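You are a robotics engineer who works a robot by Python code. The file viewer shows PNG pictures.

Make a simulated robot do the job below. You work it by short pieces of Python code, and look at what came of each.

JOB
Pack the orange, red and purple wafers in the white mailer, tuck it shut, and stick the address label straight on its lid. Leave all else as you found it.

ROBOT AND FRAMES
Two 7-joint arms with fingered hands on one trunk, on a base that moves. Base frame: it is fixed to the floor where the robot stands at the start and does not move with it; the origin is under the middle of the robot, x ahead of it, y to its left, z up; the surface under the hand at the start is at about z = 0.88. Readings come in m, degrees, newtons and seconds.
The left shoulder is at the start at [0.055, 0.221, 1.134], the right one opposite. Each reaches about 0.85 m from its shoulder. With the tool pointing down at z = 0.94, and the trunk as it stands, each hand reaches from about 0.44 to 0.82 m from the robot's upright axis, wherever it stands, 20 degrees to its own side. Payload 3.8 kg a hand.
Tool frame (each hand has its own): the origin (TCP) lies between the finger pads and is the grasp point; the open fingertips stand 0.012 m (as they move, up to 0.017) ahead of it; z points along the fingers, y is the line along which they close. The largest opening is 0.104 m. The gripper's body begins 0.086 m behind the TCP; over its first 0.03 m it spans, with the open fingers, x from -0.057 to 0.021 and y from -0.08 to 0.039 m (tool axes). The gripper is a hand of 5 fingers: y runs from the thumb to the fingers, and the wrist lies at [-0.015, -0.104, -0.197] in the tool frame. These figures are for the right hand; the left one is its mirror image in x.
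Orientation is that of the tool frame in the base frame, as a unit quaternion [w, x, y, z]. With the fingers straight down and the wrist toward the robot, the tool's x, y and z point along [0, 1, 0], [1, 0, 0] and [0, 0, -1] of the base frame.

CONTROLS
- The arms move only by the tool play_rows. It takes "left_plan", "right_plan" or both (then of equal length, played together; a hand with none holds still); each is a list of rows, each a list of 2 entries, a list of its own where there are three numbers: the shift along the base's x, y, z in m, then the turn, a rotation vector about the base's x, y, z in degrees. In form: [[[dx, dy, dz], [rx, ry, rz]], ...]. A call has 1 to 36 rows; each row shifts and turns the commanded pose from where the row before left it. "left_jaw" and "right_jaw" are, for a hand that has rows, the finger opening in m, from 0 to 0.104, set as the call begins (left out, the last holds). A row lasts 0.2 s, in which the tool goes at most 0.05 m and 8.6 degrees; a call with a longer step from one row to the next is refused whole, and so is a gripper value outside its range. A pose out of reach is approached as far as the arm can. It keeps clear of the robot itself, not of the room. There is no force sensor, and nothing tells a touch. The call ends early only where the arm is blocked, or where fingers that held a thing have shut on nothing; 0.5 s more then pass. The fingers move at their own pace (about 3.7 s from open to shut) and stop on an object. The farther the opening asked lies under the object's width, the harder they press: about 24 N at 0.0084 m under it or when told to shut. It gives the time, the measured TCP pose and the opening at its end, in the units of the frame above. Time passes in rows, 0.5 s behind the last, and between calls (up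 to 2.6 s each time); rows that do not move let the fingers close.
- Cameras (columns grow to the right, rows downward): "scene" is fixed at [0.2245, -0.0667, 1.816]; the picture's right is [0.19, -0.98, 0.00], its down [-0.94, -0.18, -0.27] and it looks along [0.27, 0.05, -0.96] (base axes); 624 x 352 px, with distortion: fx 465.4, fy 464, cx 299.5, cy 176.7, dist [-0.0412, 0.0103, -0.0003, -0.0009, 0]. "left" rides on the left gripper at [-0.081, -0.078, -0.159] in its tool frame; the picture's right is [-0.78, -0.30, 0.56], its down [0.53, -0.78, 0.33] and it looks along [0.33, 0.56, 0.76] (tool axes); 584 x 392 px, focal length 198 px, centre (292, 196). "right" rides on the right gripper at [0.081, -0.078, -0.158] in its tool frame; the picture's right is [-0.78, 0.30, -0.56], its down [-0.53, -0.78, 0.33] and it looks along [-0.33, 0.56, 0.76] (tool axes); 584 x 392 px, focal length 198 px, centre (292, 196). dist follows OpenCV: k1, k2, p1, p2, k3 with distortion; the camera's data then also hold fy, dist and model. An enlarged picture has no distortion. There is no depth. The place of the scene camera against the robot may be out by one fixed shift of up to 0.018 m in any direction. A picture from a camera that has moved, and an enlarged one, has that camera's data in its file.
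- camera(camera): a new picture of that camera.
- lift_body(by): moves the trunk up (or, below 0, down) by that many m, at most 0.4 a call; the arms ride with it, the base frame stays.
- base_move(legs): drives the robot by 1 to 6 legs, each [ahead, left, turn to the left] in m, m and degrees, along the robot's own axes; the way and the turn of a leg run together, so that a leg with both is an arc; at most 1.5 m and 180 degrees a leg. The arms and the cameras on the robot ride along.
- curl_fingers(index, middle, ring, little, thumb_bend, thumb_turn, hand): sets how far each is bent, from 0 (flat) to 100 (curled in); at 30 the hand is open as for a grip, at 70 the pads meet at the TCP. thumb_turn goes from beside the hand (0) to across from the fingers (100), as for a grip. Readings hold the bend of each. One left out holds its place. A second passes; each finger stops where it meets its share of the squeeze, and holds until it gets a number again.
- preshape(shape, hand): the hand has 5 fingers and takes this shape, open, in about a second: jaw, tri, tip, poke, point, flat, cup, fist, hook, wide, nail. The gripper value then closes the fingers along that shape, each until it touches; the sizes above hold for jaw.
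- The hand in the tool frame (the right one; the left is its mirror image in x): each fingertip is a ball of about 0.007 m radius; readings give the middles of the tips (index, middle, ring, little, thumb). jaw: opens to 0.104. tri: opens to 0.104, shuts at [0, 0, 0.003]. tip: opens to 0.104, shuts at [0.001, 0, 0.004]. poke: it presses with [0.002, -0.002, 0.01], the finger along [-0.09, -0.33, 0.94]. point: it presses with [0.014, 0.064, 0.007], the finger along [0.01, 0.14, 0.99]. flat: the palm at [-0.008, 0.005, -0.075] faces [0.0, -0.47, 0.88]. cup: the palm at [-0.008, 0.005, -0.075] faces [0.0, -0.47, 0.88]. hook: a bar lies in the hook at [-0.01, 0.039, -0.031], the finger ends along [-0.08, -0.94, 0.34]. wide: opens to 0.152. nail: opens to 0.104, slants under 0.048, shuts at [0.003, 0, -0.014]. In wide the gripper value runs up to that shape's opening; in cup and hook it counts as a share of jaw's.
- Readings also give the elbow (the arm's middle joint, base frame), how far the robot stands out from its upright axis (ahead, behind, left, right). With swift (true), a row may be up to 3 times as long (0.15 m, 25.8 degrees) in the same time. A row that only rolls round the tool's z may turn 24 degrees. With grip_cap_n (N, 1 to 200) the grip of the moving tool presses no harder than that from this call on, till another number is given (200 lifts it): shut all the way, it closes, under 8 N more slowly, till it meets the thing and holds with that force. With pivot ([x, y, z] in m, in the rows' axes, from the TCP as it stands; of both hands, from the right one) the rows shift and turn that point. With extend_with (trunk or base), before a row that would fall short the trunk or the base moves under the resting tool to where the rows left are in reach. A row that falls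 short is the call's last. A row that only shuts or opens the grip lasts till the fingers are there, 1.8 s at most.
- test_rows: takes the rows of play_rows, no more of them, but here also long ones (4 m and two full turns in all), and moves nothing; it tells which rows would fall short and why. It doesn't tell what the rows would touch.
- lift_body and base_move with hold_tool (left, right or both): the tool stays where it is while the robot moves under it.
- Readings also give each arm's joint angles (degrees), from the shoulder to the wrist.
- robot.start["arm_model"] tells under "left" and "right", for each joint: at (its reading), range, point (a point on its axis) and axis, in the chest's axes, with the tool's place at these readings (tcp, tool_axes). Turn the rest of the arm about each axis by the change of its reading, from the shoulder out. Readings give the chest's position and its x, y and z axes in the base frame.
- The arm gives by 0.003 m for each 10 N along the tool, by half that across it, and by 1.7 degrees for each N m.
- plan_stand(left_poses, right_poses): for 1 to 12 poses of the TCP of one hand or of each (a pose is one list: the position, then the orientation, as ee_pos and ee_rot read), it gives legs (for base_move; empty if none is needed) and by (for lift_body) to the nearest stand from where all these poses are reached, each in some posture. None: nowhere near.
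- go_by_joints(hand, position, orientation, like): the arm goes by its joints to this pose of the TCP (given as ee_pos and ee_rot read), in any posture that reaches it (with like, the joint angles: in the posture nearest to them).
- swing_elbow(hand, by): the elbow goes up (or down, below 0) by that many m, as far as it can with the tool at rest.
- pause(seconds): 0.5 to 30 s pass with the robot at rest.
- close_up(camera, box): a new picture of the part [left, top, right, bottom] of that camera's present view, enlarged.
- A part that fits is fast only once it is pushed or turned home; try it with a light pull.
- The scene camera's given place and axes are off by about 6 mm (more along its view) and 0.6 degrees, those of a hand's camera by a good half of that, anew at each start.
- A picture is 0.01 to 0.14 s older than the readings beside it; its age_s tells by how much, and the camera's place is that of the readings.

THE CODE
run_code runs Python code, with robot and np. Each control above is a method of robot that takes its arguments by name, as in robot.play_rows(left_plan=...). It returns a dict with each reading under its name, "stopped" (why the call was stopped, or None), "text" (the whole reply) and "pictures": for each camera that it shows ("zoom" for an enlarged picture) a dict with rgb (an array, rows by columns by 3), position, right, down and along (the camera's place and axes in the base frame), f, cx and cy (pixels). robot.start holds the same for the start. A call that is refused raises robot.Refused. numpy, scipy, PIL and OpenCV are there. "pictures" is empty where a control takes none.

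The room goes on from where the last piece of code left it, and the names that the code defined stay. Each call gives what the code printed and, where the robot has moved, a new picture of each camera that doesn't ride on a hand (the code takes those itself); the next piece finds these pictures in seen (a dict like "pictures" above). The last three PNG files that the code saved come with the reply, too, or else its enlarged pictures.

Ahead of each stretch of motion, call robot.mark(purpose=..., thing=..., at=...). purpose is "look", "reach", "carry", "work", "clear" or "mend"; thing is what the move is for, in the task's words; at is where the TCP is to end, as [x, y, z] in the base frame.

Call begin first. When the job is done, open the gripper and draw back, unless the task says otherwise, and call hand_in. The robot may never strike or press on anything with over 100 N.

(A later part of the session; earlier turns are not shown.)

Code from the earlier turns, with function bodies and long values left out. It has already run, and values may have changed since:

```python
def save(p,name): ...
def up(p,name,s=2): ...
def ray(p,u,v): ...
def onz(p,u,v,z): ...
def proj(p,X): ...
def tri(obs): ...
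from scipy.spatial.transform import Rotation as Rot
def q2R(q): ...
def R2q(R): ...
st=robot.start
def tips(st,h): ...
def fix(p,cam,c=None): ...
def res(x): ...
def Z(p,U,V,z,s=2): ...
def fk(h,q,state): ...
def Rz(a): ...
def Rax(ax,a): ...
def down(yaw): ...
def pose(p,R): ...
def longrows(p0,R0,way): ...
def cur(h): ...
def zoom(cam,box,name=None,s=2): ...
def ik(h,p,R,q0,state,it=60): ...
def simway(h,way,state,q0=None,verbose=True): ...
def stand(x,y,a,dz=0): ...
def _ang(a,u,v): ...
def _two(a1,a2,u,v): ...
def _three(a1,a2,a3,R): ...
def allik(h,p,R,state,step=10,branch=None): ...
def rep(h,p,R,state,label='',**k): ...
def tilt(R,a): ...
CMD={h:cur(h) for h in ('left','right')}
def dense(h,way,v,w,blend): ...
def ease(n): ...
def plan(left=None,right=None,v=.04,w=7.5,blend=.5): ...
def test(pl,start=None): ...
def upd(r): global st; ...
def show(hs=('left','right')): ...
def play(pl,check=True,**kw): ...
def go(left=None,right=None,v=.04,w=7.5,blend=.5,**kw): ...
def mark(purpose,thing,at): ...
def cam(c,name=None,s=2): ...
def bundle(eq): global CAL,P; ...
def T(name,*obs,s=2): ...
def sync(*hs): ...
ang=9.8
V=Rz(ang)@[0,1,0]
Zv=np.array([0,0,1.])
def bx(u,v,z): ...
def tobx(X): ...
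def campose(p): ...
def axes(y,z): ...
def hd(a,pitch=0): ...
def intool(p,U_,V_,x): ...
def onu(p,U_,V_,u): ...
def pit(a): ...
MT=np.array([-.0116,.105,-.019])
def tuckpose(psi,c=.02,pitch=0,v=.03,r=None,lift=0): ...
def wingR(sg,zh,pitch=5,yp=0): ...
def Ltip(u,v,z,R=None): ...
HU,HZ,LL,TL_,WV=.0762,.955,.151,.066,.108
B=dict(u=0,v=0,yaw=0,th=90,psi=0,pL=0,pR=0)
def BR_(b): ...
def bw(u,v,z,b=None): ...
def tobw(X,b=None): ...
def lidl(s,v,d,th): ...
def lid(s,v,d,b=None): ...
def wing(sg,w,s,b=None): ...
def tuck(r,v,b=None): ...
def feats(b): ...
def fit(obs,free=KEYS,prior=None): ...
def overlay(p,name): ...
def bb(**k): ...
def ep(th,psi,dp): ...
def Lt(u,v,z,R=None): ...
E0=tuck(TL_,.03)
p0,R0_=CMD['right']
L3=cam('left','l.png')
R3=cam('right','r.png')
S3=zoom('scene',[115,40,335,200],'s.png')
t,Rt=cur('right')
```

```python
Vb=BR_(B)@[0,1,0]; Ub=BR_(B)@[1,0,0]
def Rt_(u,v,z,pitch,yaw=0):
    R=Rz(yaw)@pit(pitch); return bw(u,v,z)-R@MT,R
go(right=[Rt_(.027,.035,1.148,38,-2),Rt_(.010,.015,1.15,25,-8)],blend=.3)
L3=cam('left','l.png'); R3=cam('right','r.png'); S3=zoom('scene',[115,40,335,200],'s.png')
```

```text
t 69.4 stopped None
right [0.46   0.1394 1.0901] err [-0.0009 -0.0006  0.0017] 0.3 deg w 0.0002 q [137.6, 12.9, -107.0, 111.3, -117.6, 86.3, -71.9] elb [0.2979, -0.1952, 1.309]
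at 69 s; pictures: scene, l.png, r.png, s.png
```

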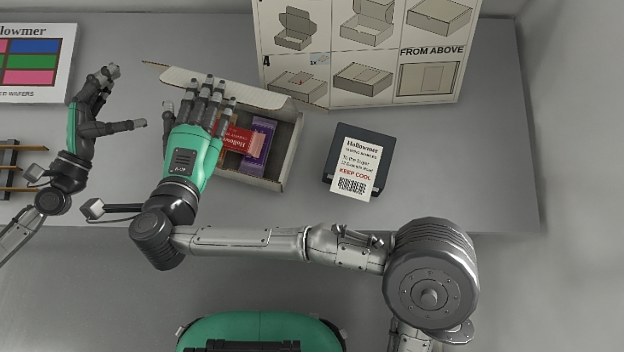

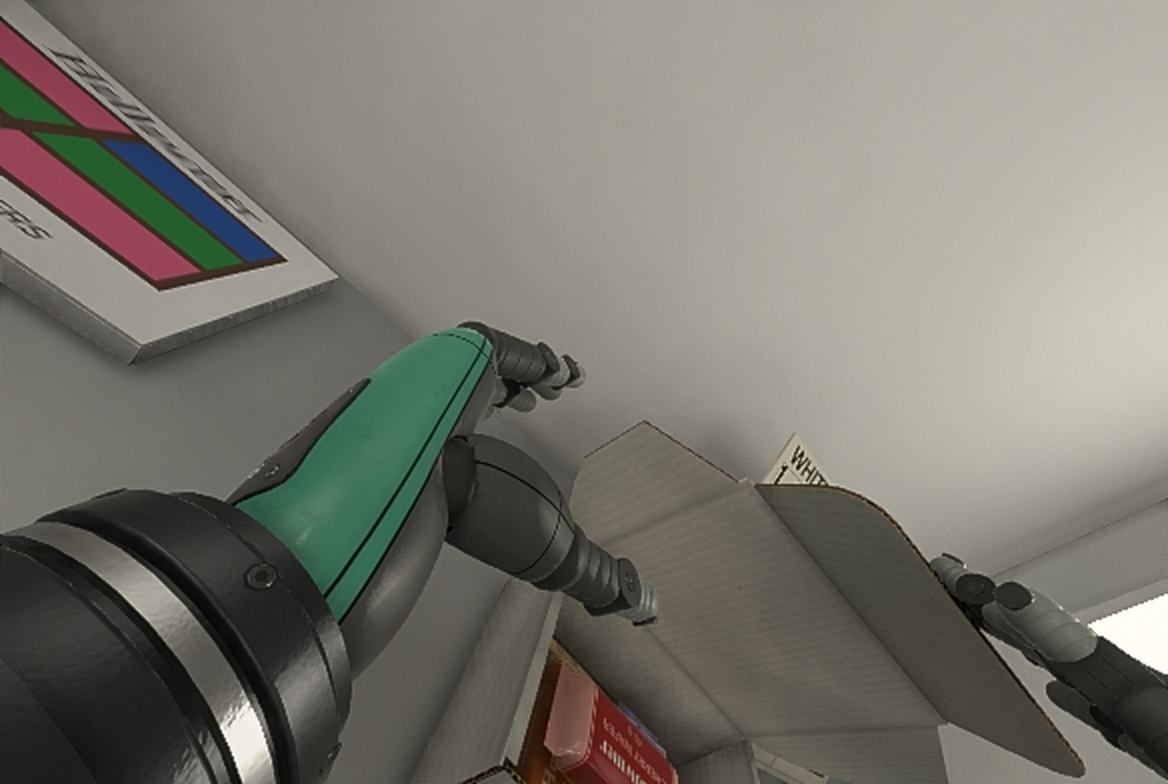

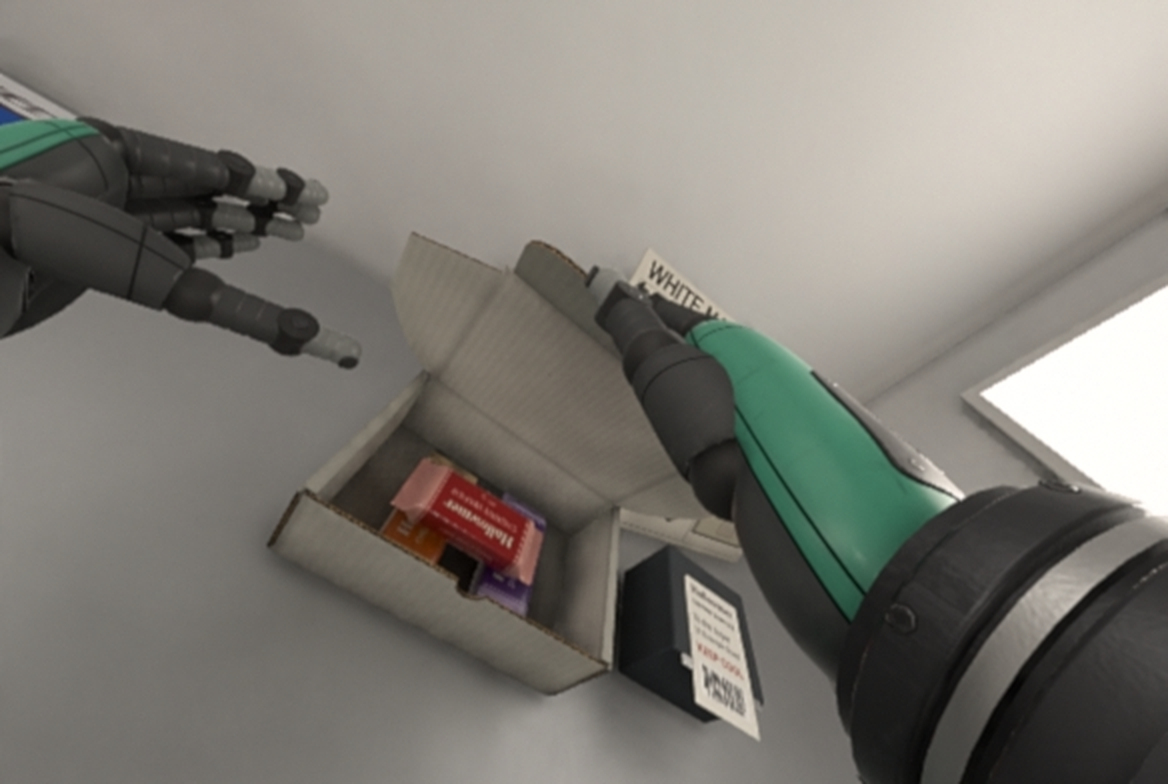

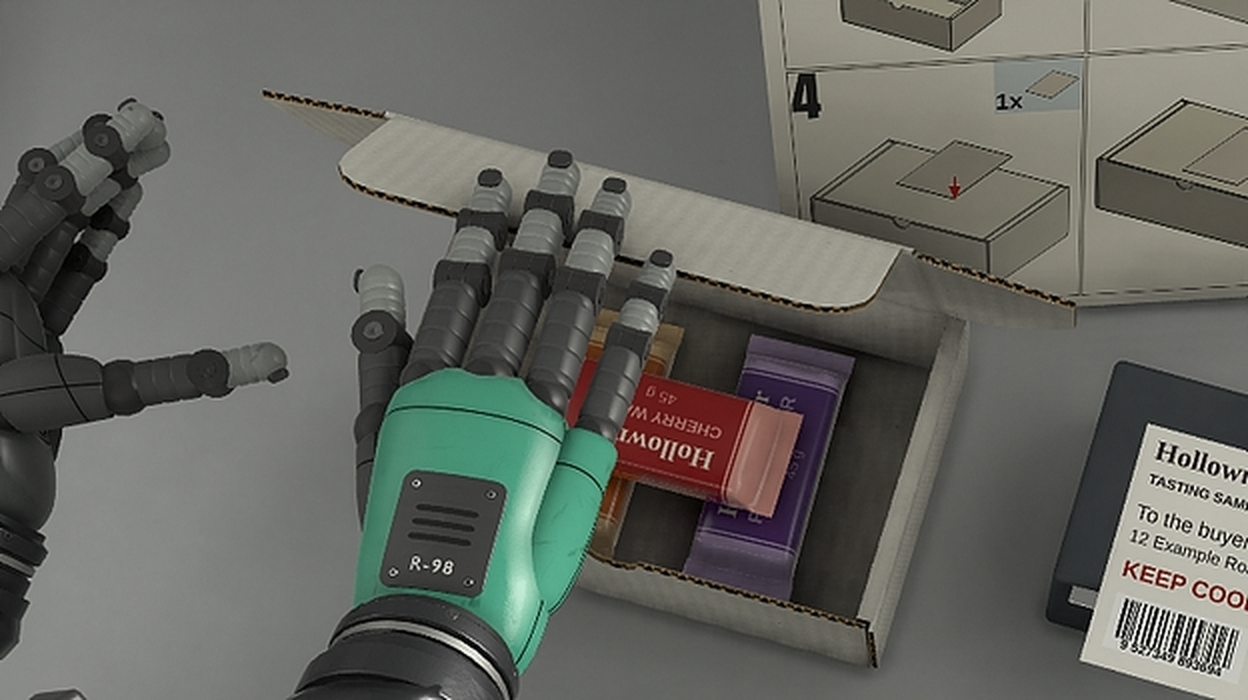

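```python
fit([(S3,'FR',871,622),(S3,'FRb',876,667),(S3,'wL',262,92),(S3,'wR',1077,305),(S3,'lidR',914,249),(S3,'lidL',386,112),(S3,'tL-tR',740,291),(S3,'FL-FR',700,582),
     (L3,'wL',645,421),(L3,'lidL',748,479),(L3,'lidR',945,726),(L3,'tL-tR',1020,686),(R3,'wL',413,232),(R3,'FL',299,492),(R3,'FLb',268,544),(R3,'FR',612,669),(R3,'lidL',507,266),(R3,'tL-tR',570,258)])
print([tobw(t) for t in tips(st,'right')],tobw(tuck(TL_,.03)),tobw(tuck(0,.03)))
t,Rt=cur('right'); print('contact in tool',Rt.T@(tuck(TL_,.015)-t))
```

```text
{'u': 0.0466, 'v': -0.0073, 'yaw': -14.9, 'th': 74.1, 'psi': 33.5, 'pL': -0.1, 'pR': -0.5} res mm [2.8 0.8 0.6 0.7 1.2 0.3 1.2 0.8 1.4 0.6 2.  0.  0.8 1.  0.9 1.6 1.9 1.2]
[array([-0.0057,  0.0358,  1.1503]), array([0.0078, 0.0157, 1.1486]), array([ 0.0019, -0.0072,  1.1528]), array([-0.0205, -0.0315,  1.1552]), array([-0.0529,  0.0592,  1.1562])] [-0.0154  0.03    1.1431] [0.0348 0.03   1.1002]
contact in tool [-0.0084  0.0799 -0.0212]
at 69 s; pictures: none, as the robot has not moved
```

```python
EC=np.array([-.008,.087,-.0255])
def ep(th,psi,pitch,lift=0):
    R=Rz(-13)@pit(pitch); return tuck(TL_,.012,bb(th=th,psi=psi))-R@EC+[0,0,lift],R
def tuckn(b):
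    f=np.radians(b['psi']); return lid(np.sin(f),0,-np.cos(f),b)-lid(0,0,0,b)
def tp_(th,psi,r,pitch):
    b=bb(th=th,psi=psi); R=Rz(-13)@pit(pitch); return tuck(r,.0085,b)+.0085*tuckn(b)-R@MT,R
way=[ep(74,33.5,31,.004),ep(74,37,37),ep(73,46,38),ep(73,57,38),tp_(73,69,.048,38),tp_(73,82,.047,34),tp_(73,95,.045,29),tp_(73,108,.043,23),tp_(73,120,.042,17),tp_(73,130,.041,13),tp_(73,136,.04,11)]
mark('work','front flap of the mailer',way[-1][0])
play({'right':way})
L3=cam('left','l.png'); R3=cam('right','r.png'); S3=zoom('scene',[115,40,335,200],'s.png')
```

```text
t 72.1 stopped None
right [0.4444 0.142  1.0306] err [-0.0017  0.      0.0017] 1.3 deg w 0.0962 q [130.4, 10.9, -106.0, 106.7, -110.1, 87.1, -70.8] elb [0.317, -0.1838, 1.2816]
at 73 s; pictures: scene, l.png, r.png, s.png
```

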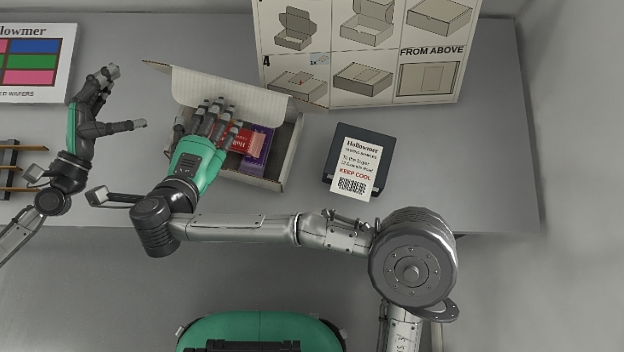

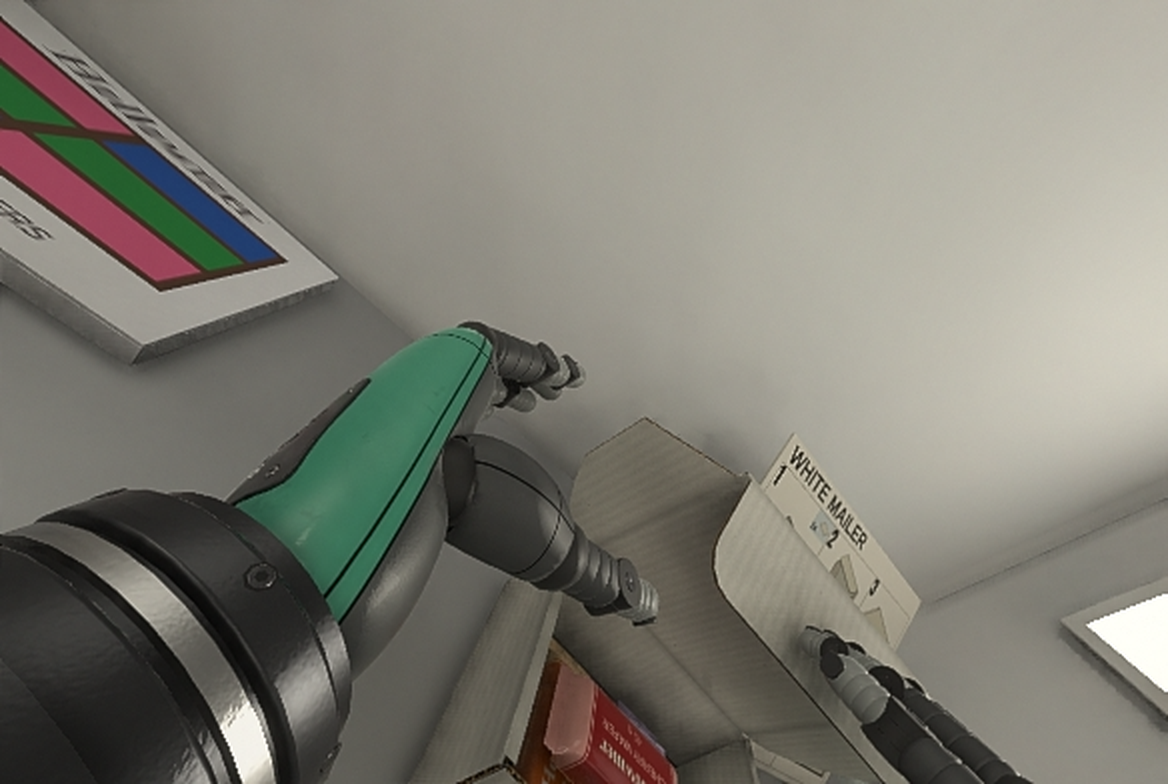

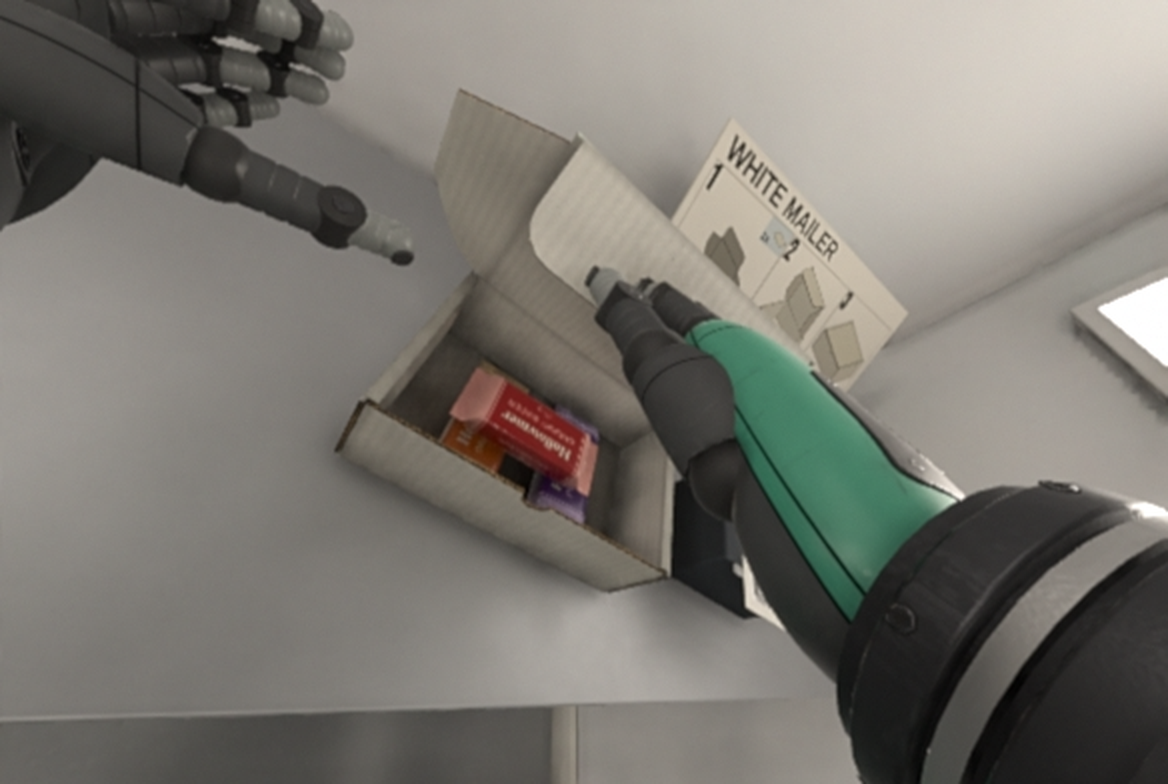

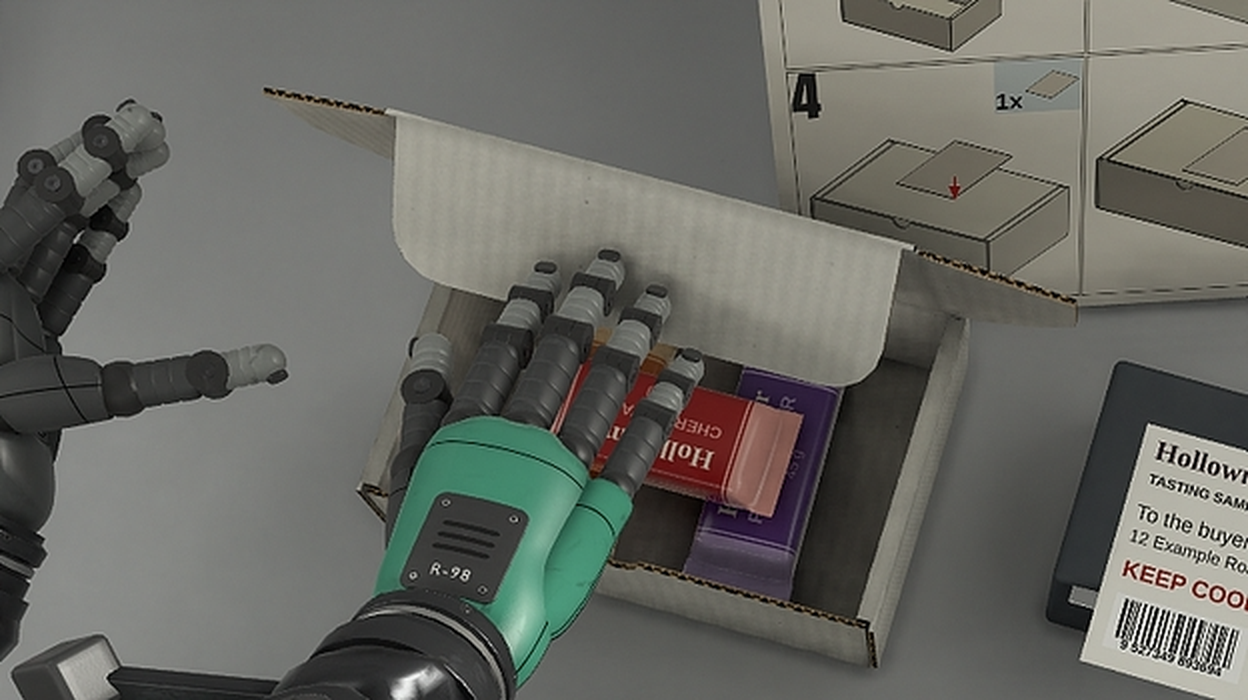

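```python
B['psi']=130
fit([(S3,'FR',871,622),(S3,'FRb',876,667),(S3,'wL',264,89),(S3,'wR',1078,301),(S3,'lidR',917,245),(S3,'lidL',387,109),(S3,'tL-tR',760,367),(S3,'FL-FR',700,582),
     (L3,'wL',646,418),(L3,'lidL',748,475),(L3,'tL-tR',780,673),(R3,'wL',461,91),(R3,'FL',360,402),(R3,'FLb',334,450),(R3,'FR',671,576),(R3,'lidL',580,133),(R3,'tL-tR',570,286)])
print([tobw(t) for t in tips(st,'right')],tobw(tuck(TL_,.03)),tobw(tuck(0,.03)))
t,Rt=campose(R3); print(Rz(-ang)@(t-CMD['right'][0]),Rz(-ang)@np.degrees(Rot.from_matrix(Rt@CMD['right'][1].T).as_rotvec()))
```

```text
{'u': 0.046, 'v': -0.0069, 'yaw': -14.8, 'th': 75.1, 'psi': 121.5, 'pL': -1.1, 'pR': -0.1} res mm [3.1 0.6 1.6 1.  1.5 0.5 0.8 0.2 1.9 2.  0.7 0.5 1.3 1.3 2.  2.6 0.3]
[array([-0.0059,  0.0303,  1.0746]), array([0.008 , 0.0099, 1.078 ]), array([-0.0034, -0.0139,  1.0735]), array([-0.0272, -0.0354,  1.0823]), array([-0.0502,  0.058 ,  1.0882])] [-0.0082  0.03    1.0532] [0.0374 0.03   1.1009]
[-0.0007  0.0008  0.0041] [-0.2556 -1.4147  0.1556]
at 73 s; pictures: none, as the robot has not moved
```

```python
p0,R0_=CMD['right']
play({'right':[(p0+Ub*a+Zv*b,R0_) for a,b in ((.0015,-.005),(.0035,-.010),(.006,-.015),(.008,-.018))]})
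L3=cam('left','l.png'); R3=cam('right','r.png'); S3=zoom('scene',[115,40,335,200],'s.png')
```

```text
t 74.0 stopped None
right [0.453  0.1395 1.0105] err [-0.0011 -0.0018 -0.0004] 0.7 deg w 0.0 q [128.6, 10.8, -107.9, 106.2, -111.7, 85.7, -70.4] elb [0.3222, -0.1823, 1.2719]
at 74 s; pictures: scene, l.png, r.png, s.png
```

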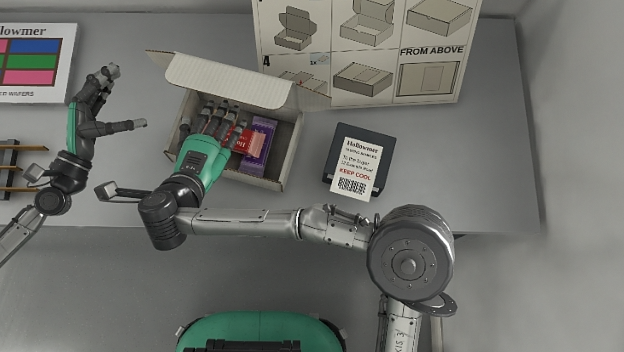

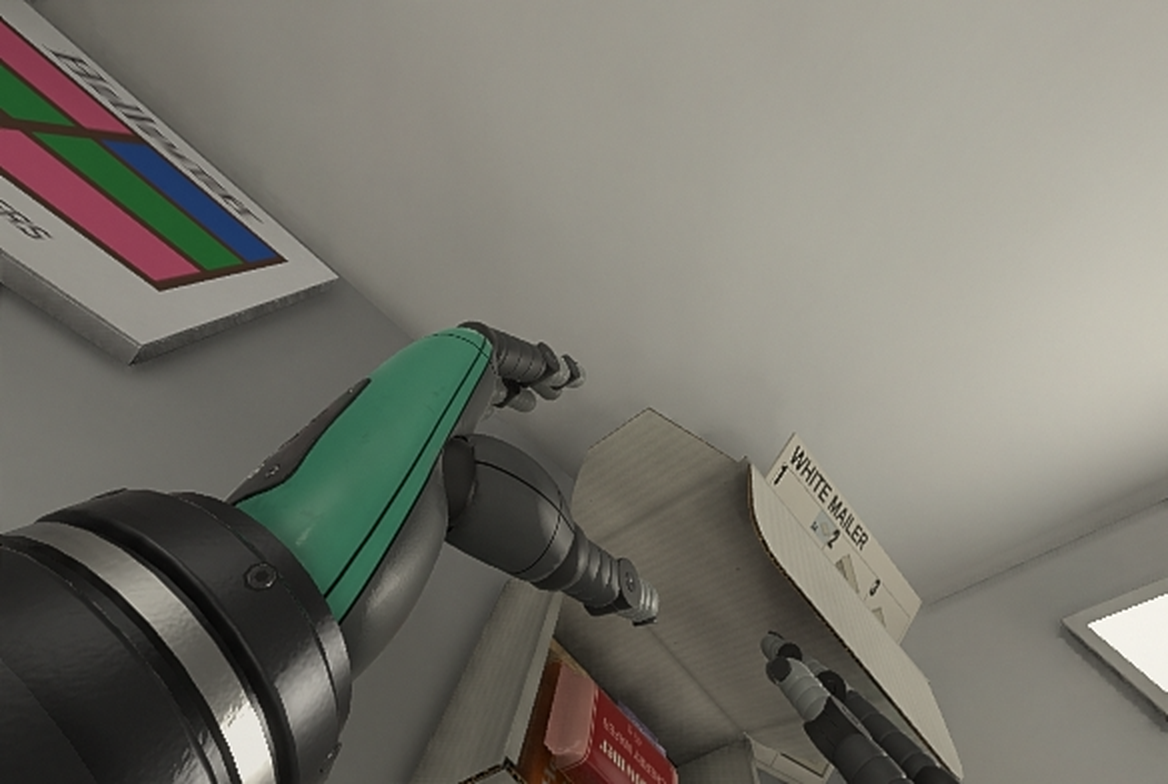

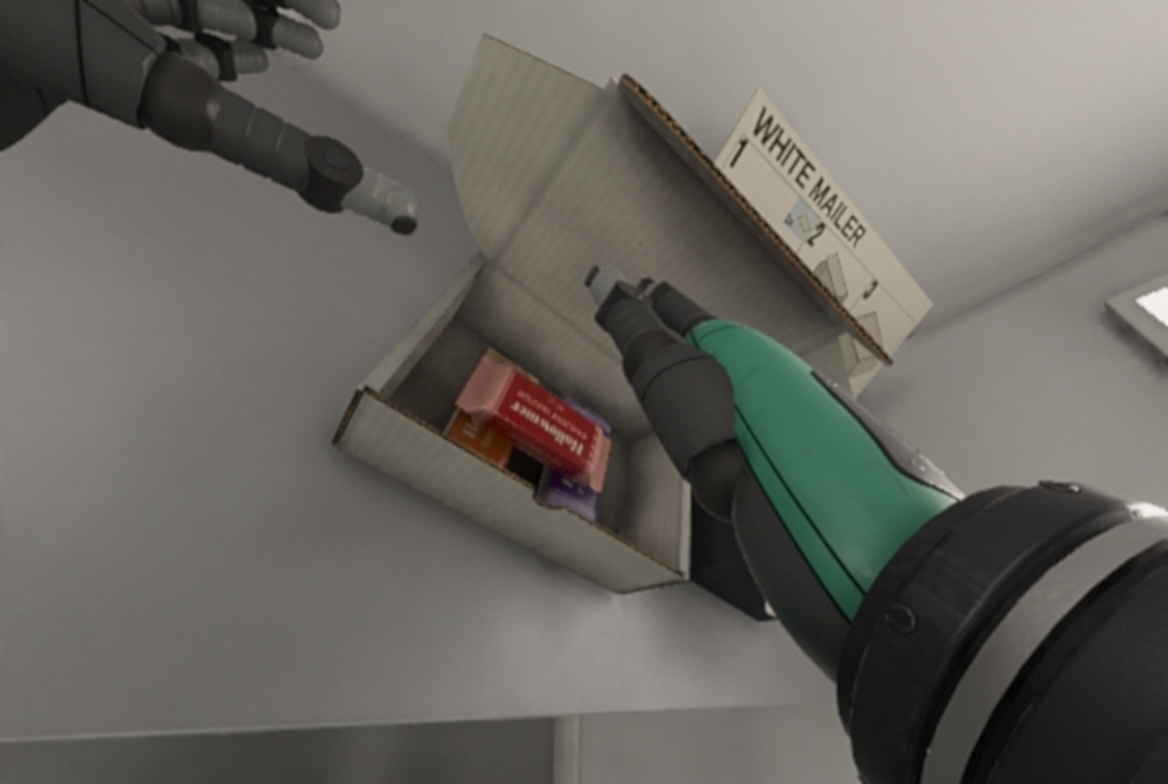

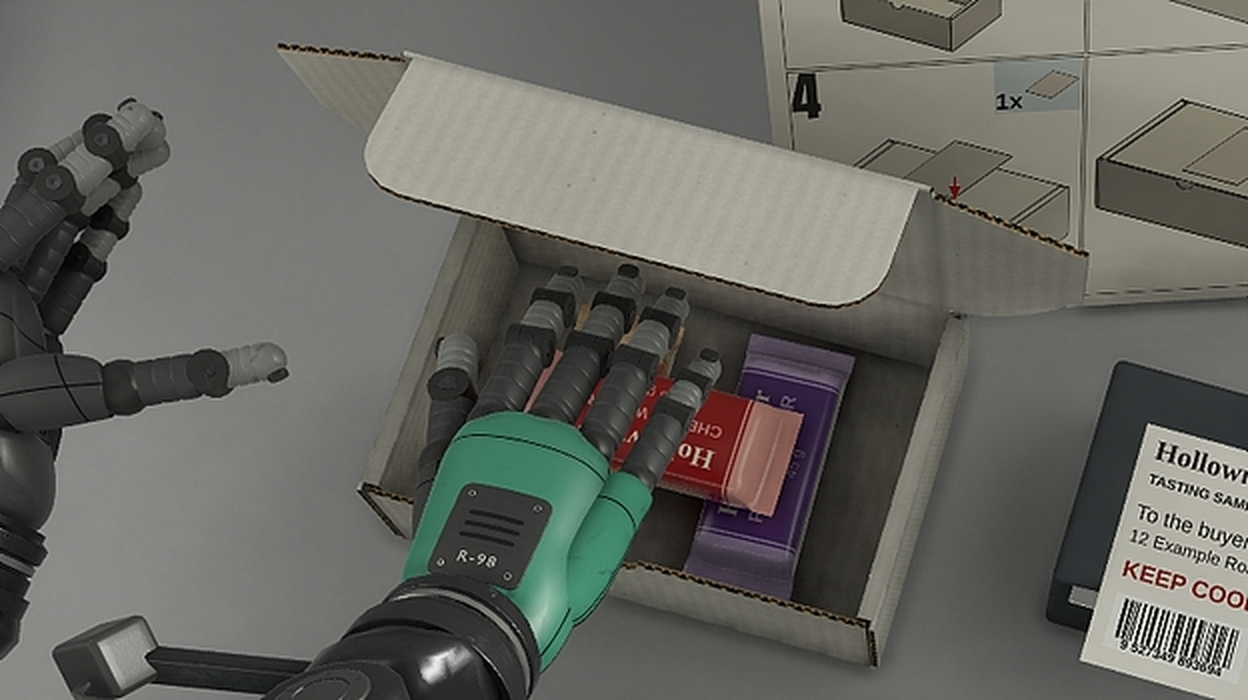

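```python
B['psi']=80
fit([(S3,'FR',871,622),(S3,'FRb',876,667),(S3,'wL',276,45),(S3,'wR',1089,256),(S3,'lidR',933,186),(S3,'lidL',403,52),(S3,'tL-tR',760,291),(S3,'FL-FR',700,582),(S3,'FL',359,486),(S3,'BR',969,318),
     (L3,'wL',650,408),(L3,'lidL',745,457),(L3,'tL-tR',850,658),(R3,'wL',485,35),(R3,'FL',358,389),(R3,'FLb',332,442),(R3,'FR',690,580),(R3,'lidL',614,77),(R3,'tL-tR',760,221)])
print([tobw(t) for t in tips(st,'right')],tobw(tuck(TL_,.03)),tobw(tuck(0,.03)))
a=zoom('scene',[275,85,345,135],'a.png'); b=zoom('right',[205,70,295,160],'b.png'); c=zoom('left',[335,330,425,392],'c.png')
```

```text
{'u': 0.046, 'v': -0.0071, 'yaw': -14.8, 'th': 84.3, 'psi': 74.1, 'pL': 0.5, 'pR': 0.5} res mm [ 3.1  0.7  0.4  0.2  1.   1.1  0.1  0.3  0.5  1.1  2.1  1.6 28.9  1.1
  1.   0.3  1.8  1.   2.6]
[array([0.0034, 0.0289, 1.0548]), array([0.0103, 0.0074, 1.0443]), array([ 0.0063, -0.0156,  1.0536]), array([-0.0178, -0.0366,  1.0618]), array([-0.0409,  0.0568,  1.0674])] [-0.0036  0.03    1.117 ] [0.0613 0.03   1.1053]
at 74 s; pictures: a.png, b.png, c.png
```

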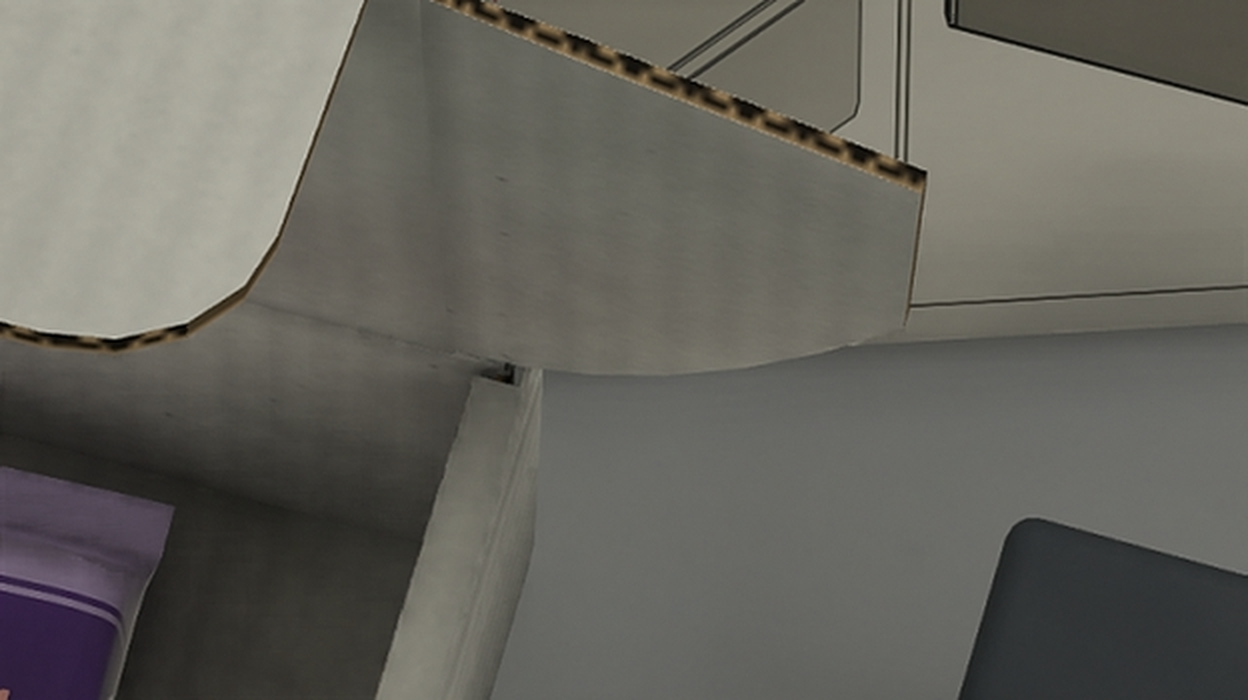

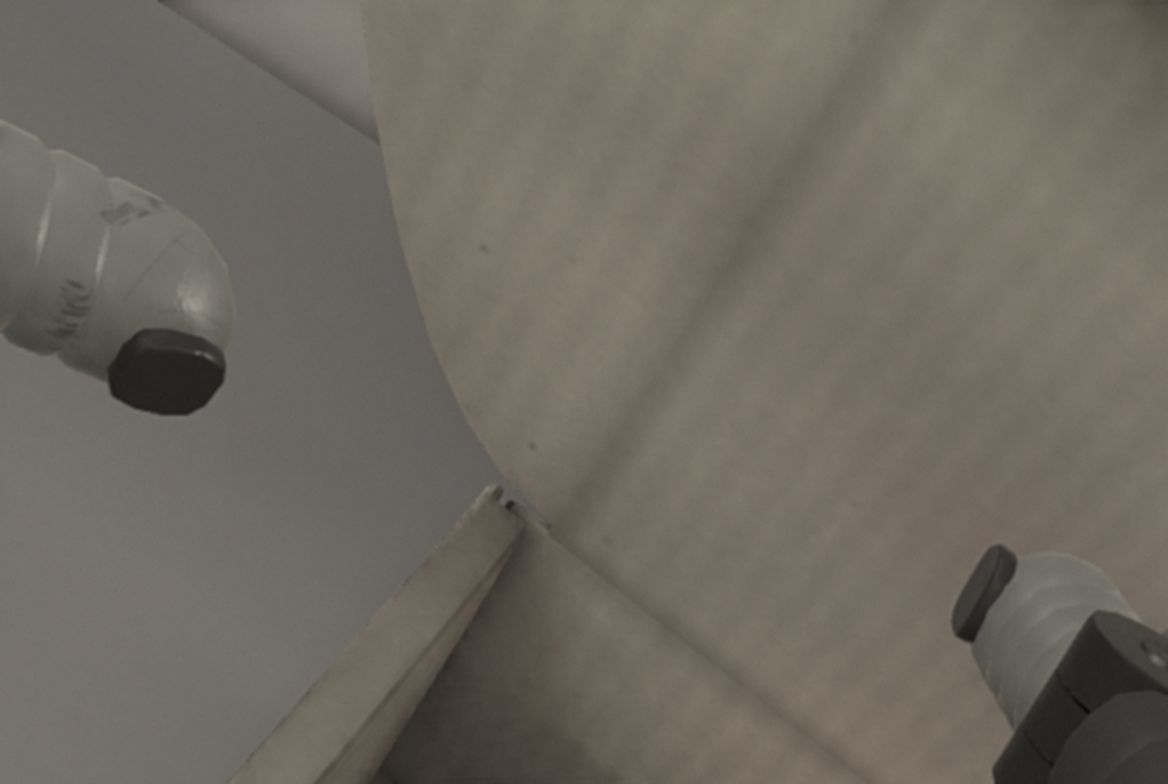

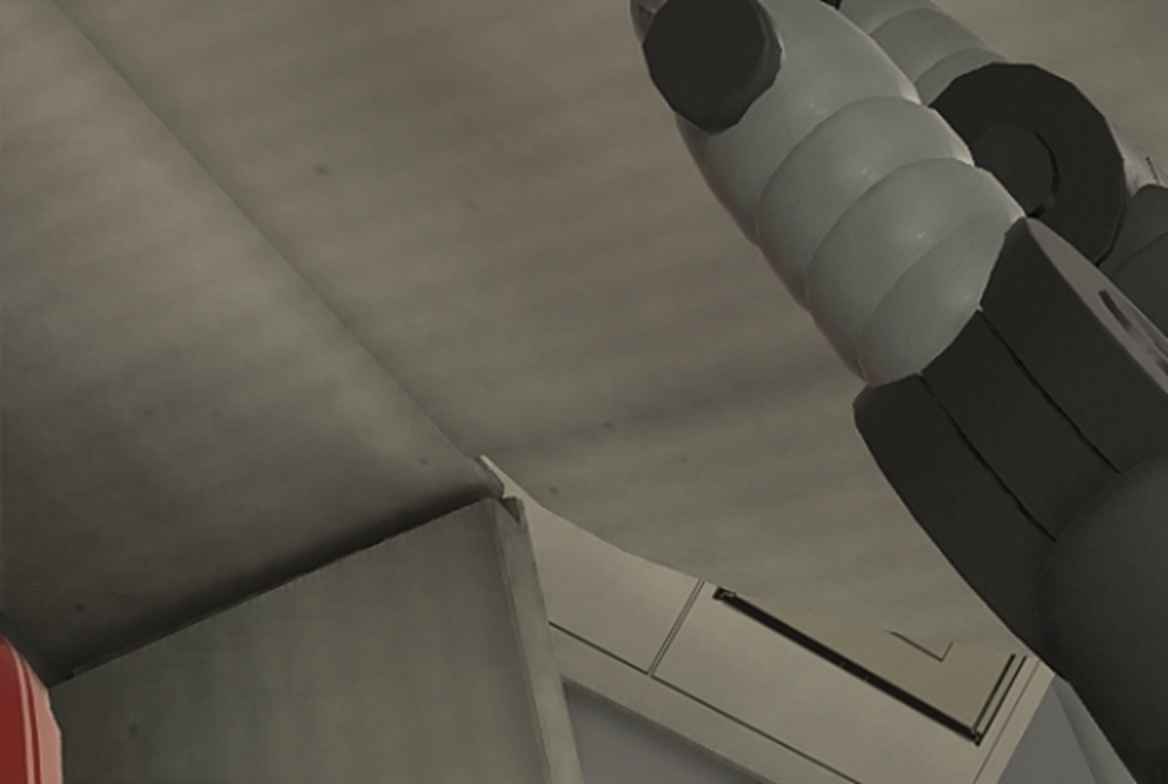

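```python
TIP={1:np.array([[-.0062,.056,.0036],[.011,.0594,.0036],[.028,.0595,.0002],[.0425,.057,-.019],[0,-.059,.0025]]),
     -1:np.array([[.0062,.058,.0036],[-.011,.059,.0036],[-.028,.0595,.0002],[-.0425,.057,-.019],[0,-.059,.0025]])}
def handR(side,zh,b,pz=0,yp=-5):
    return Rz(b['yaw'])@wingR(-side,zh,pz,yp)
def edgepose(side,b,zh,out=0,s=.108):
    R=handR(side,zh,b); pad=np.array([.025*side,.0445,-.012])
    return wing(side,.0645+out,s,b)-R@pad,R
def wn(side,b):
    f=np.radians(b['pL'] if side>0 else b['pR']); return lid(0,side*np.sin(f),-np.cos(f),b)-lid(0,0,0,b)
def facepose(side,b,zh,w=.046,s=.108,sq=0,yp=-5,dbg=False):
    R=handR(side,zh,b,0,yp); n=wn(side,b); c=wing(side,w,s,b); p=c+.0085*n-R@TIP[side][2]; ds=[]
    for t in TIP[side][:3]:
        X=p+R@t; e=wing(side,1,0,b)-wing(side,0,0,b); es=lid(1,0,0,b)-lid(0,0,0,b); ww=(X-wing(side,0,0,b))@e; ss=(X-wing(side,0,0,b))@es
        over=max(0,(ss-(.144-.362*ww))*.94); rr=np.sqrt(max(.0085**2-over**2,0)) if over<.0085 else -1
        ds.append((X-c)@n-rr)
        if dbg: print('   w %.3f s %.3f gap %.4f'%(ww,ss,ds[-1]),end='')
    if dbg: print()
    Vl=BR_(b)@[0,side,0]
    return p-Vl*(min(ds)/(Vl@n)+sq),R
B0=dict(B)
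def vb(f,th,ph): return dict(u=B0['u']*(1-f),v=B0['v']*(1-f)+.008*f,yaw=B0['yaw']*(1-f),th=th,psi=74,pL=ph,pR=ph)
seq=[(0,84,0),(.04,82,10),(.14,79,20),(.3,76,30),(.5,74,39),(.7,73,47),(.87,72,54),(.97,72,60),(1,72,63)]
pre={sd:edgepose(sd,B0,48,.012) for sd in (1,-1)}
Rm=Rot.from_rotvec(.55*Rot.from_matrix(pre[-1][1]@CMD['right'][1].T).as_rotvec()).as_matrix()@CMD['right'][1]
pl0=plan(left=[edgepose(1,B0,48,.03),pre[1]],right=[(bw(-.05,-.13,1.07),Rm),(pre[-1][0]-.02*Ub-.012*Vb,pre[-1][1]),pre[-1]],w=8.2,blend=.4)
pl1={h:[edgepose(sd,vb(*a),48) for a in seq] for h,sd in (('left',1),('right',-1))}
seq2=[(72,75,50),(71,88,53),(68,99,55),(62,103,56),(54,103,56),(46,102,56),(38,102,56),(31,102,56),(27,102,56)]
pl2={h:[facepose(sd,vb(1,th,ph),zh,w=.044,dbg=sd>0) for th,ph,zh in seq2] for h,sd in (('left',1),('right',-1))}
print(len(pl0['left']),test({h:pl0[h]+pl1[h]+pl2[h] for h in pl0}))
for p,R in pl0['right']: print(np.round([tobw(p+R@t) for t in TIP[-1][[0,3,4]]],3).tolist())
for p,R in pl2['right']: print(np.round([tobw(p+R@t,vb(1,0,0)) for t in TIP[-1][[0,2,3,4]]],3).tolist())
```

```text
w 0.035 s 0.141 gap 1.0040   w 0.037 s 0.124 gap -0.0019   w 0.044 s 0.108 gap -0.0000
   w 0.036 s 0.141 gap 1.0022   w 0.038 s 0.124 gap -0.0034   w 0.044 s 0.108 gap 0.0000
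   w 0.036 s 0.141 gap 1.0006   w 0.038 s 0.123 gap -0.0047   w 0.044 s 0.108 gap -0.0000
   w 0.033 s 0.139 gap -0.0056   w 0.037 s 0.123 gap -0.0055   w 0.044 s 0.108 gap 0.0000
   w 0.029 s 0.137 gap -0.0093   w 0.035 s 0.121 gap -0.0060   w 0.044 s 0.108 gap -0.0000
   w 0.025 s 0.135 gap -0.0107   w 0.033 s 0.120 gap -0.0062   w 0.044 s 0.108 gap 0.0000
   w 0.021 s 0.132 gap -0.0114   w 0.031 s 0.118 gap -0.0065   w 0.044 s 0.108 gap -0.0000
   w 0.019 s 0.128 gap -0.0119   w 0.030 s 0.116 gap -0.0067   w 0.044 s 0.108 gap -0.0000
   w 0.017 s 0.126 gap -0.0122   w 0.030 s 0.115 gap -0.0068   w 0.044 s 0.108 gap 0.0000
14 left hand would fall short: row 25, 27, 28 (row 25: joint 4 at its end (1 is at the shoulder); short by 0.009 m and 3.0 degrees; another posture of the arm reaches the last pose; with extend_with the robot looks for a place from which the rows are in reach)
right hand would fall short: row 10, 11, 12, 13, 18, 19, 20, 21, 22, 24, 25, 26, 27, 28, 29, 30, 31 (row 10: joint 3, 4, 5 at its end (1 is at the shoulder); short by 0.015 m and 8.0 degrees; another posture of the arm reaches the last pose; with extend_with the robot looks for a place from which the rows are in reach)
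[[-0.026, 0.017, 1.022], [-0.03, -0.033, 1.042], [-0.14, 0.009, 0.999]]
[[-0.022, -0.002, 1.031], [-0.028, -0.053, 1.046], [-0.136, -0.004, 1.004]]
[[-0.017, -0.029, 1.043], [-0.025, -0.081, 1.051], [-0.13, -0.024, 1.012]]
[[-0.012, -0.056, 1.055], [-0.022, -0.108, 1.056], [-0.123, -0.043, 1.02]]
[[-0.007, -0.083, 1.066], [-0.019, -0.135, 1.059], [-0.116, -0.062, 1.029]]
[[-0.003, -0.111, 1.076], [-0.016, -0.161, 1.063], [-0.11, -0.081, 1.039]]
[[0.002, -0.137, 1.086], [-0.012, -0.185, 1.065], [-0.102, -0.099, 1.048]]
[[0.012, -0.153, 1.091], [-0.003, -0.197, 1.063], [-0.09, -0.106, 1.055]]
[[0.023, -0.162, 1.093], [0.008, -0.202, 1.059], [-0.075, -0.108, 1.059]]
[[0.035, -0.171, 1.094], [0.02, -0.205, 1.055], [-0.06, -0.109, 1.064]]
[[0.047, -0.18, 1.095], [0.033, -0.208, 1.051], [-0.045, -0.112, 1.07]]
[[0.059, -0.188, 1.095], [0.046, -0.21, 1.048], [-0.029, -0.113, 1.076]]
[[0.074, -0.185, 1.095], [0.062, -0.204, 1.046], [-0.013, -0.108, 1.078]]
[[0.083, -0.18, 1.095], [0.071, -0.199, 1.046], [-0.004, -0.103, 1.078]]
[[0.003, -0.124, 1.079], [0.004, -0.13, 1.045], [-0.009, -0.144, 1.031], [-0.086, -0.051, 1.063]]
[[-0.002, -0.116, 1.077], [-0.0, -0.122, 1.043], [-0.013, -0.136, 1.028], [-0.095, -0.047, 1.06]]
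[[-0.007, -0.109, 1.072], [-0.006, -0.114, 1.038], [-0.018, -0.13, 1.024], [-0.103, -0.043, 1.056]]
[[-0.016, -0.107, 1.063], [-0.014, -0.113, 1.029], [-0.026, -0.128, 1.015], [-0.113, -0.043, 1.047]]
[[-0.025, -0.11, 1.05], [-0.024, -0.116, 1.016], [-0.035, -0.131, 1.001], [-0.122, -0.046, 1.034]]
[[-0.033, -0.112, 1.036], [-0.031, -0.117, 1.002], [-0.043, -0.132, 0.987], [-0.13, -0.048, 1.019]]
[[-0.038, -0.113, 1.02], [-0.036, -0.118, 0.986], [-0.048, -0.133, 0.972], [-0.135, -0.049, 1.004]]
[[-0.041, -0.113, 1.006], [-0.039, -0.118, 0.972], [-0.051, -0.134, 0.958], [-0.138, -0.049, 0.99]]
[[-0.042, -0.113, 0.998], [-0.04, -0.119, 0.964], [-0.052, -0.134, 0.949], [-0.139, -0.049, 0.982]]
at 74 s; pictures: scene
```

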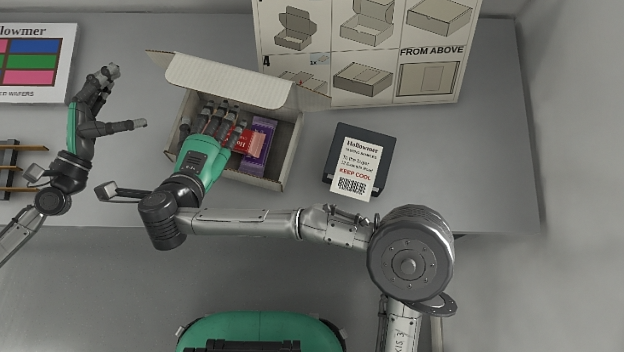

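```python
for D in (.53,.65):
    b_=bx(-D,-.02,0); s=stand(b_[0],b_[1],ang); print('=======',D)
    for nm,(p,R) in (('pre',pre[-1]),('63',pl1['right'][-1]),('103',pl2['right'][3]),('low',pl2['right'][-1])): rep('right',p,R,s,'R'+nm)
    for nm,(p,R) in (('pre',pre[1]),('63',pl1['left'][-1]),('103',pl2['left'][3]),('low',pl2['left'][-1])): rep('left',p,R,s,'L'+nm,branch=1)
```

```text
======= 0.53
Rpre [ 0.563 -0.03   1.083] 11 
     [ 14.  -4. -11. 131. 159.  44. -82.] [ 0.11 -0.17  0.85] 
     [ 26.  32. -27. 131. 154.  58. -42.] [ 0.19 -0.33  0.9 ] 
     [ 84.  60. -89. 131. 163.  75.   1.] [ 0.27 -0.41  1.09]
R63 [0.468 0.022 1.061] 12 
     [  3.  15. -20. 142. 162.  42. -70.] [ 0.07 -0.26  0.85] 
     [ 54.  60. -68. 142. 152.  65.  -8.] [ 0.23 -0.42  1.02] 
     [ 133.   43. -145.  142.  163.   83.   34.] [ 0.29 -0.35  1.24]
R103 [0.438 0.036 1.052] NONE
Rlow [0.413 0.025 0.987] 7 
     [  7.  53. -40. 142. 130.  42. -12.] [ 0.12 -0.42  0.94] 
     [ 61.  66. -95. 142. 130.  63.   9.] [ 0.22 -0.43  1.04] 
     [ 111.   50. -143.  142.  138.   82.   29.] [ 0.3  -0.38  1.15]
Lpre [0.588 0.258 1.083] 13 
     [  33.   -1.    8.  106. -133.   49. -132.] [0.13 0.26 0.88] 
     [  34.   33.  -15.  106. -133.   26.  -98.] [0.09 0.41 0.92] 
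     [ 126.   55. -136.  106.  131.   33.   59.] [0.12 0.49 1.2 ]
L63 [0.435 0.213 1.061] NONE
L103 [0.412 0.19  1.052] NONE
Llow [0.384 0.193 0.987] 3 
     [ 11.  74. -43. 143. 124.  46.  11.] [-0.03  0.51  1.03] 
     [ 48.  79. -81. 143. 124.  53.  18.] [-0.    0.52  1.07] 
     [  92.   76. -126.  143.  125.   60.   24.] [0.03 0.52 1.11]
======= 0.65
Rpre [ 0.563 -0.03   1.083] 10 
     [ 33.  -4.  -7. 104. 160.  37. -79.] [ 0.08 -0.17  0.88] 
     [ 44.  27. -33. 104. 156.  48. -38.] [ 0.14 -0.31  0.93] 
     [ 78.  46. -76. 104. 163.  59.  -4.] [ 0.18 -0.37  1.06]
R63 [0.468 0.022 1.061] 10 
     [ 30.  26. -29. 119. 164.  41. -50.] [ 0.08 -0.31  0.89] 
     [ 78.  52. -84. 119. 158.  55.   2.] [ 0.17 -0.4   1.06] 
     [ 126.   39. -138.  119.  164.   66.   37.] [ 0.19 -0.35  1.22]
R103 [0.438 0.036 1.052] 10 
     [  15.   -7.   -8.  121. -163.   38. -114.] [-0.   -0.17  0.85] 
     [ 76.  55. -84. 121. 154.  48.   5.] [ 0.16 -0.41  1.06] 
     [ 127.   40. -140.  121.  156.   62.   41.] [ 0.19 -0.36  1.22]
Rlow [0.413 0.025 0.987] 13 
     [   5.    2.  -11.  121. -162.   25. -109.] [-0.05 -0.23  0.84] 
     [ 36.  49. -53. 121. 141.  38.  -7.] [ 0.09 -0.41  0.96] 
     [ 116.   41. -141.  121.  146.   69.   42.] [ 0.2  -0.36  1.18]
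Lpre [0.588 0.258 1.083] 17 
     [  54.    4.    3.   70. -121.   37. -144.] [0.09 0.27 0.95] 
     [  64.   32.  -41.   70.  -99.   12. -122.] [0.06 0.39 1.  ] 
     [ 119.   32. -139.   70.  115.   31.   92.] [0.09 0.39 1.2 ]
L63 [0.435 0.213 1.061] 9 
     [  18.   -9.    1.  120. -163.   40. -117.] [-0.05  0.18  0.85] 
     [ 67.  61. -71. 120. 157.  46.   0.] [-0.03  0.48  1.05] 
     [ 129.   49. -141.  120.  157.   60.   38.] [0.02 0.45 1.22]
L103 [0.412 0.19  1.052] 11 
     [  15.    0.   -2.  123. -152.   39. -115.] [-0.07  0.22  0.85] 
     [ 46.  59. -51. 123. 158.  34. -10.] [-0.05  0.47  1.01] 
     [ 130.   51. -144.  123.  148.   55.   43.] [0.01 0.46 1.21]
Llow [0.384 0.193 0.987] 13 
     [   4.   -1.   -0.  122. -140.   30. -129.] [-0.13  0.21  0.84] 
     [ 21.  52. -35. 122. 144.  27. -11.] [-0.1   0.44  0.95] 
     [ 118.   52. -144.  122.  137.   62.   44.] [0.02 0.46 1.17]
at 74 s; pictures: none, as the robot has not moved
```

```python
TIP[-1]=np.array([[.012,.096,-.023],[-.0116,.105,-.019],[-.033,.0966,-.024],[-.054,.075,-.036],[.041,.057,-.047]])
def flatR(zh,nose,b): return Rz(b['yaw'])@Rax(V,nose)@wingR(1,zh,0,0)
def edgeR(b,zh,nose,out=0,s=.104):
    R=flatR(zh,nose,b); return wing(-1,.0645+out,s,b)-R@[-.0116,.086,-.027],R
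def faceR(b,zh,nose,w=.045,s=.098,sq=0,dbg=False):
    R=flatR(zh,nose,b); n=wn(-1,b); c=wing(-1,w,s,b); p=c+.0085*n-R@TIP[-1][1]
    ds=[(p+R@t-c)@n-.0085 for t in TIP[-1][:3]]
    if dbg: print(np.round(ds,4))
    Vl=BR_(b)@[0,-1,0]
    return p-Vl*(min(ds)/(Vl@n)+sq),R
b_=bx(-.64,-.02,0); s=stand(b_[0],b_[1],ang)
for nose in (15,28):
    print('nose',nose)
    for nm,(p,R) in (('pre',edgeR(B0,73,nose,.012)),('63',edgeR(vb(1,72,63),73,nose)),('103',faceR(vb(1,62,103),88,nose,dbg=True)),('low',faceR(vb(1,30,103),88,nose,dbg=True))): rep('right',p,R,s,'R'+nm)
```

```text
nose 15
[0.0015 0.     0.0093]
[-0.001   0.      0.0097]
Rpre [ 0.522 -0.016  1.089] 12 
     [  37.   -0.    1.  111. -155.   64.  -99.] [ 0.12 -0.19  0.89] 
     [  43.   34.  -21.  111. -147.   49.  -66.] [ 0.14 -0.34  0.94] 
     [  95.   61.  -88.  111. -159.   30.  -11.] [ 0.16 -0.43  1.12]
R63 [0.426 0.026 1.067] 14 
     [  26.    2.   -1.  122. -141.   68. -104.] [ 0.07 -0.21  0.86] 
     [  38.   46.  -28.  122. -135.   40.  -66.] [ 0.11 -0.4   0.96] 
     [ 142.   51. -146.  122.  150.   24.   59.] [ 0.15 -0.4   1.25]
R103 [0.397 0.023 1.058] 15 
     [  26.    1.    5.  118. -122.   75. -116.] [ 0.07 -0.21  0.86] 
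     [  33.   45.  -22.  118. -102.   37.  -99.] [ 0.1  -0.4   0.95] 
     [ 138.   55. -146.  118.   93.   20.  108.] [ 0.15 -0.42  1.23]
Rlow [0.376 0.019 1.003] 15 
     [  16.    0.    5.  119. -119.   71. -124.] [ 0.02 -0.21  0.85] 
     [  22.   45.  -20.  119. -100.   32. -107.] [ 0.06 -0.4   0.93] 
     [ 130.   56. -147.  119.   97.   25.   97.] [ 0.16 -0.42  1.2 ]
nose 28
[0.0003 0.     0.0097]
[-0.0016  0.      0.0095]
Rpre [ 0.53  -0.016  1.104] 14 
     [  46.   -0.    2.  106. -156.   79.  -89.] [ 0.15 -0.19  0.92] 
     [  64.   47.  -40.  106. -132.   52.  -50.] [ 0.17 -0.39  1.03] 
     [ 141.   49. -137.  106. -140.   17.    7.] [ 0.16 -0.39  1.26]
R63 [0.434 0.027 1.081] 14 
     [  36.    1.   -1.  119. -144.   84.  -92.] [ 0.11 -0.2   0.89] 
     [  49.   44.  -29.  119. -124.   54.  -63.] [ 0.15 -0.38  0.98] 
     [ 137.   56. -131.  119. -139.   14.   -5.] [ 0.15 -0.42  1.23]
R103 [0.408 0.025 1.079] 15 
     [  35.    1.    4.  115. -126.   86. -101.] [ 0.11 -0.2   0.88] 
     [  42.   44.  -24.  115. -101.   49.  -84.] [ 0.13 -0.39  0.97] 
     [ 143.   54. -144.  115.   55.   11.  161.] [ 0.14 -0.42  1.24]
Rlow [0.387 0.02  1.024] 15 
     [  24.    1.    5.  118. -124.   82. -107.] [ 0.06 -0.21  0.86] 
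     [  31.   45.  -21.  118. -102.   45.  -90.] [ 0.09 -0.4   0.94] 
     [ 137.   56. -147.  118.   81.   13.  128.] [ 0.15 -0.42  1.22]
at 74 s; pictures: none, as the robot has not moved
```

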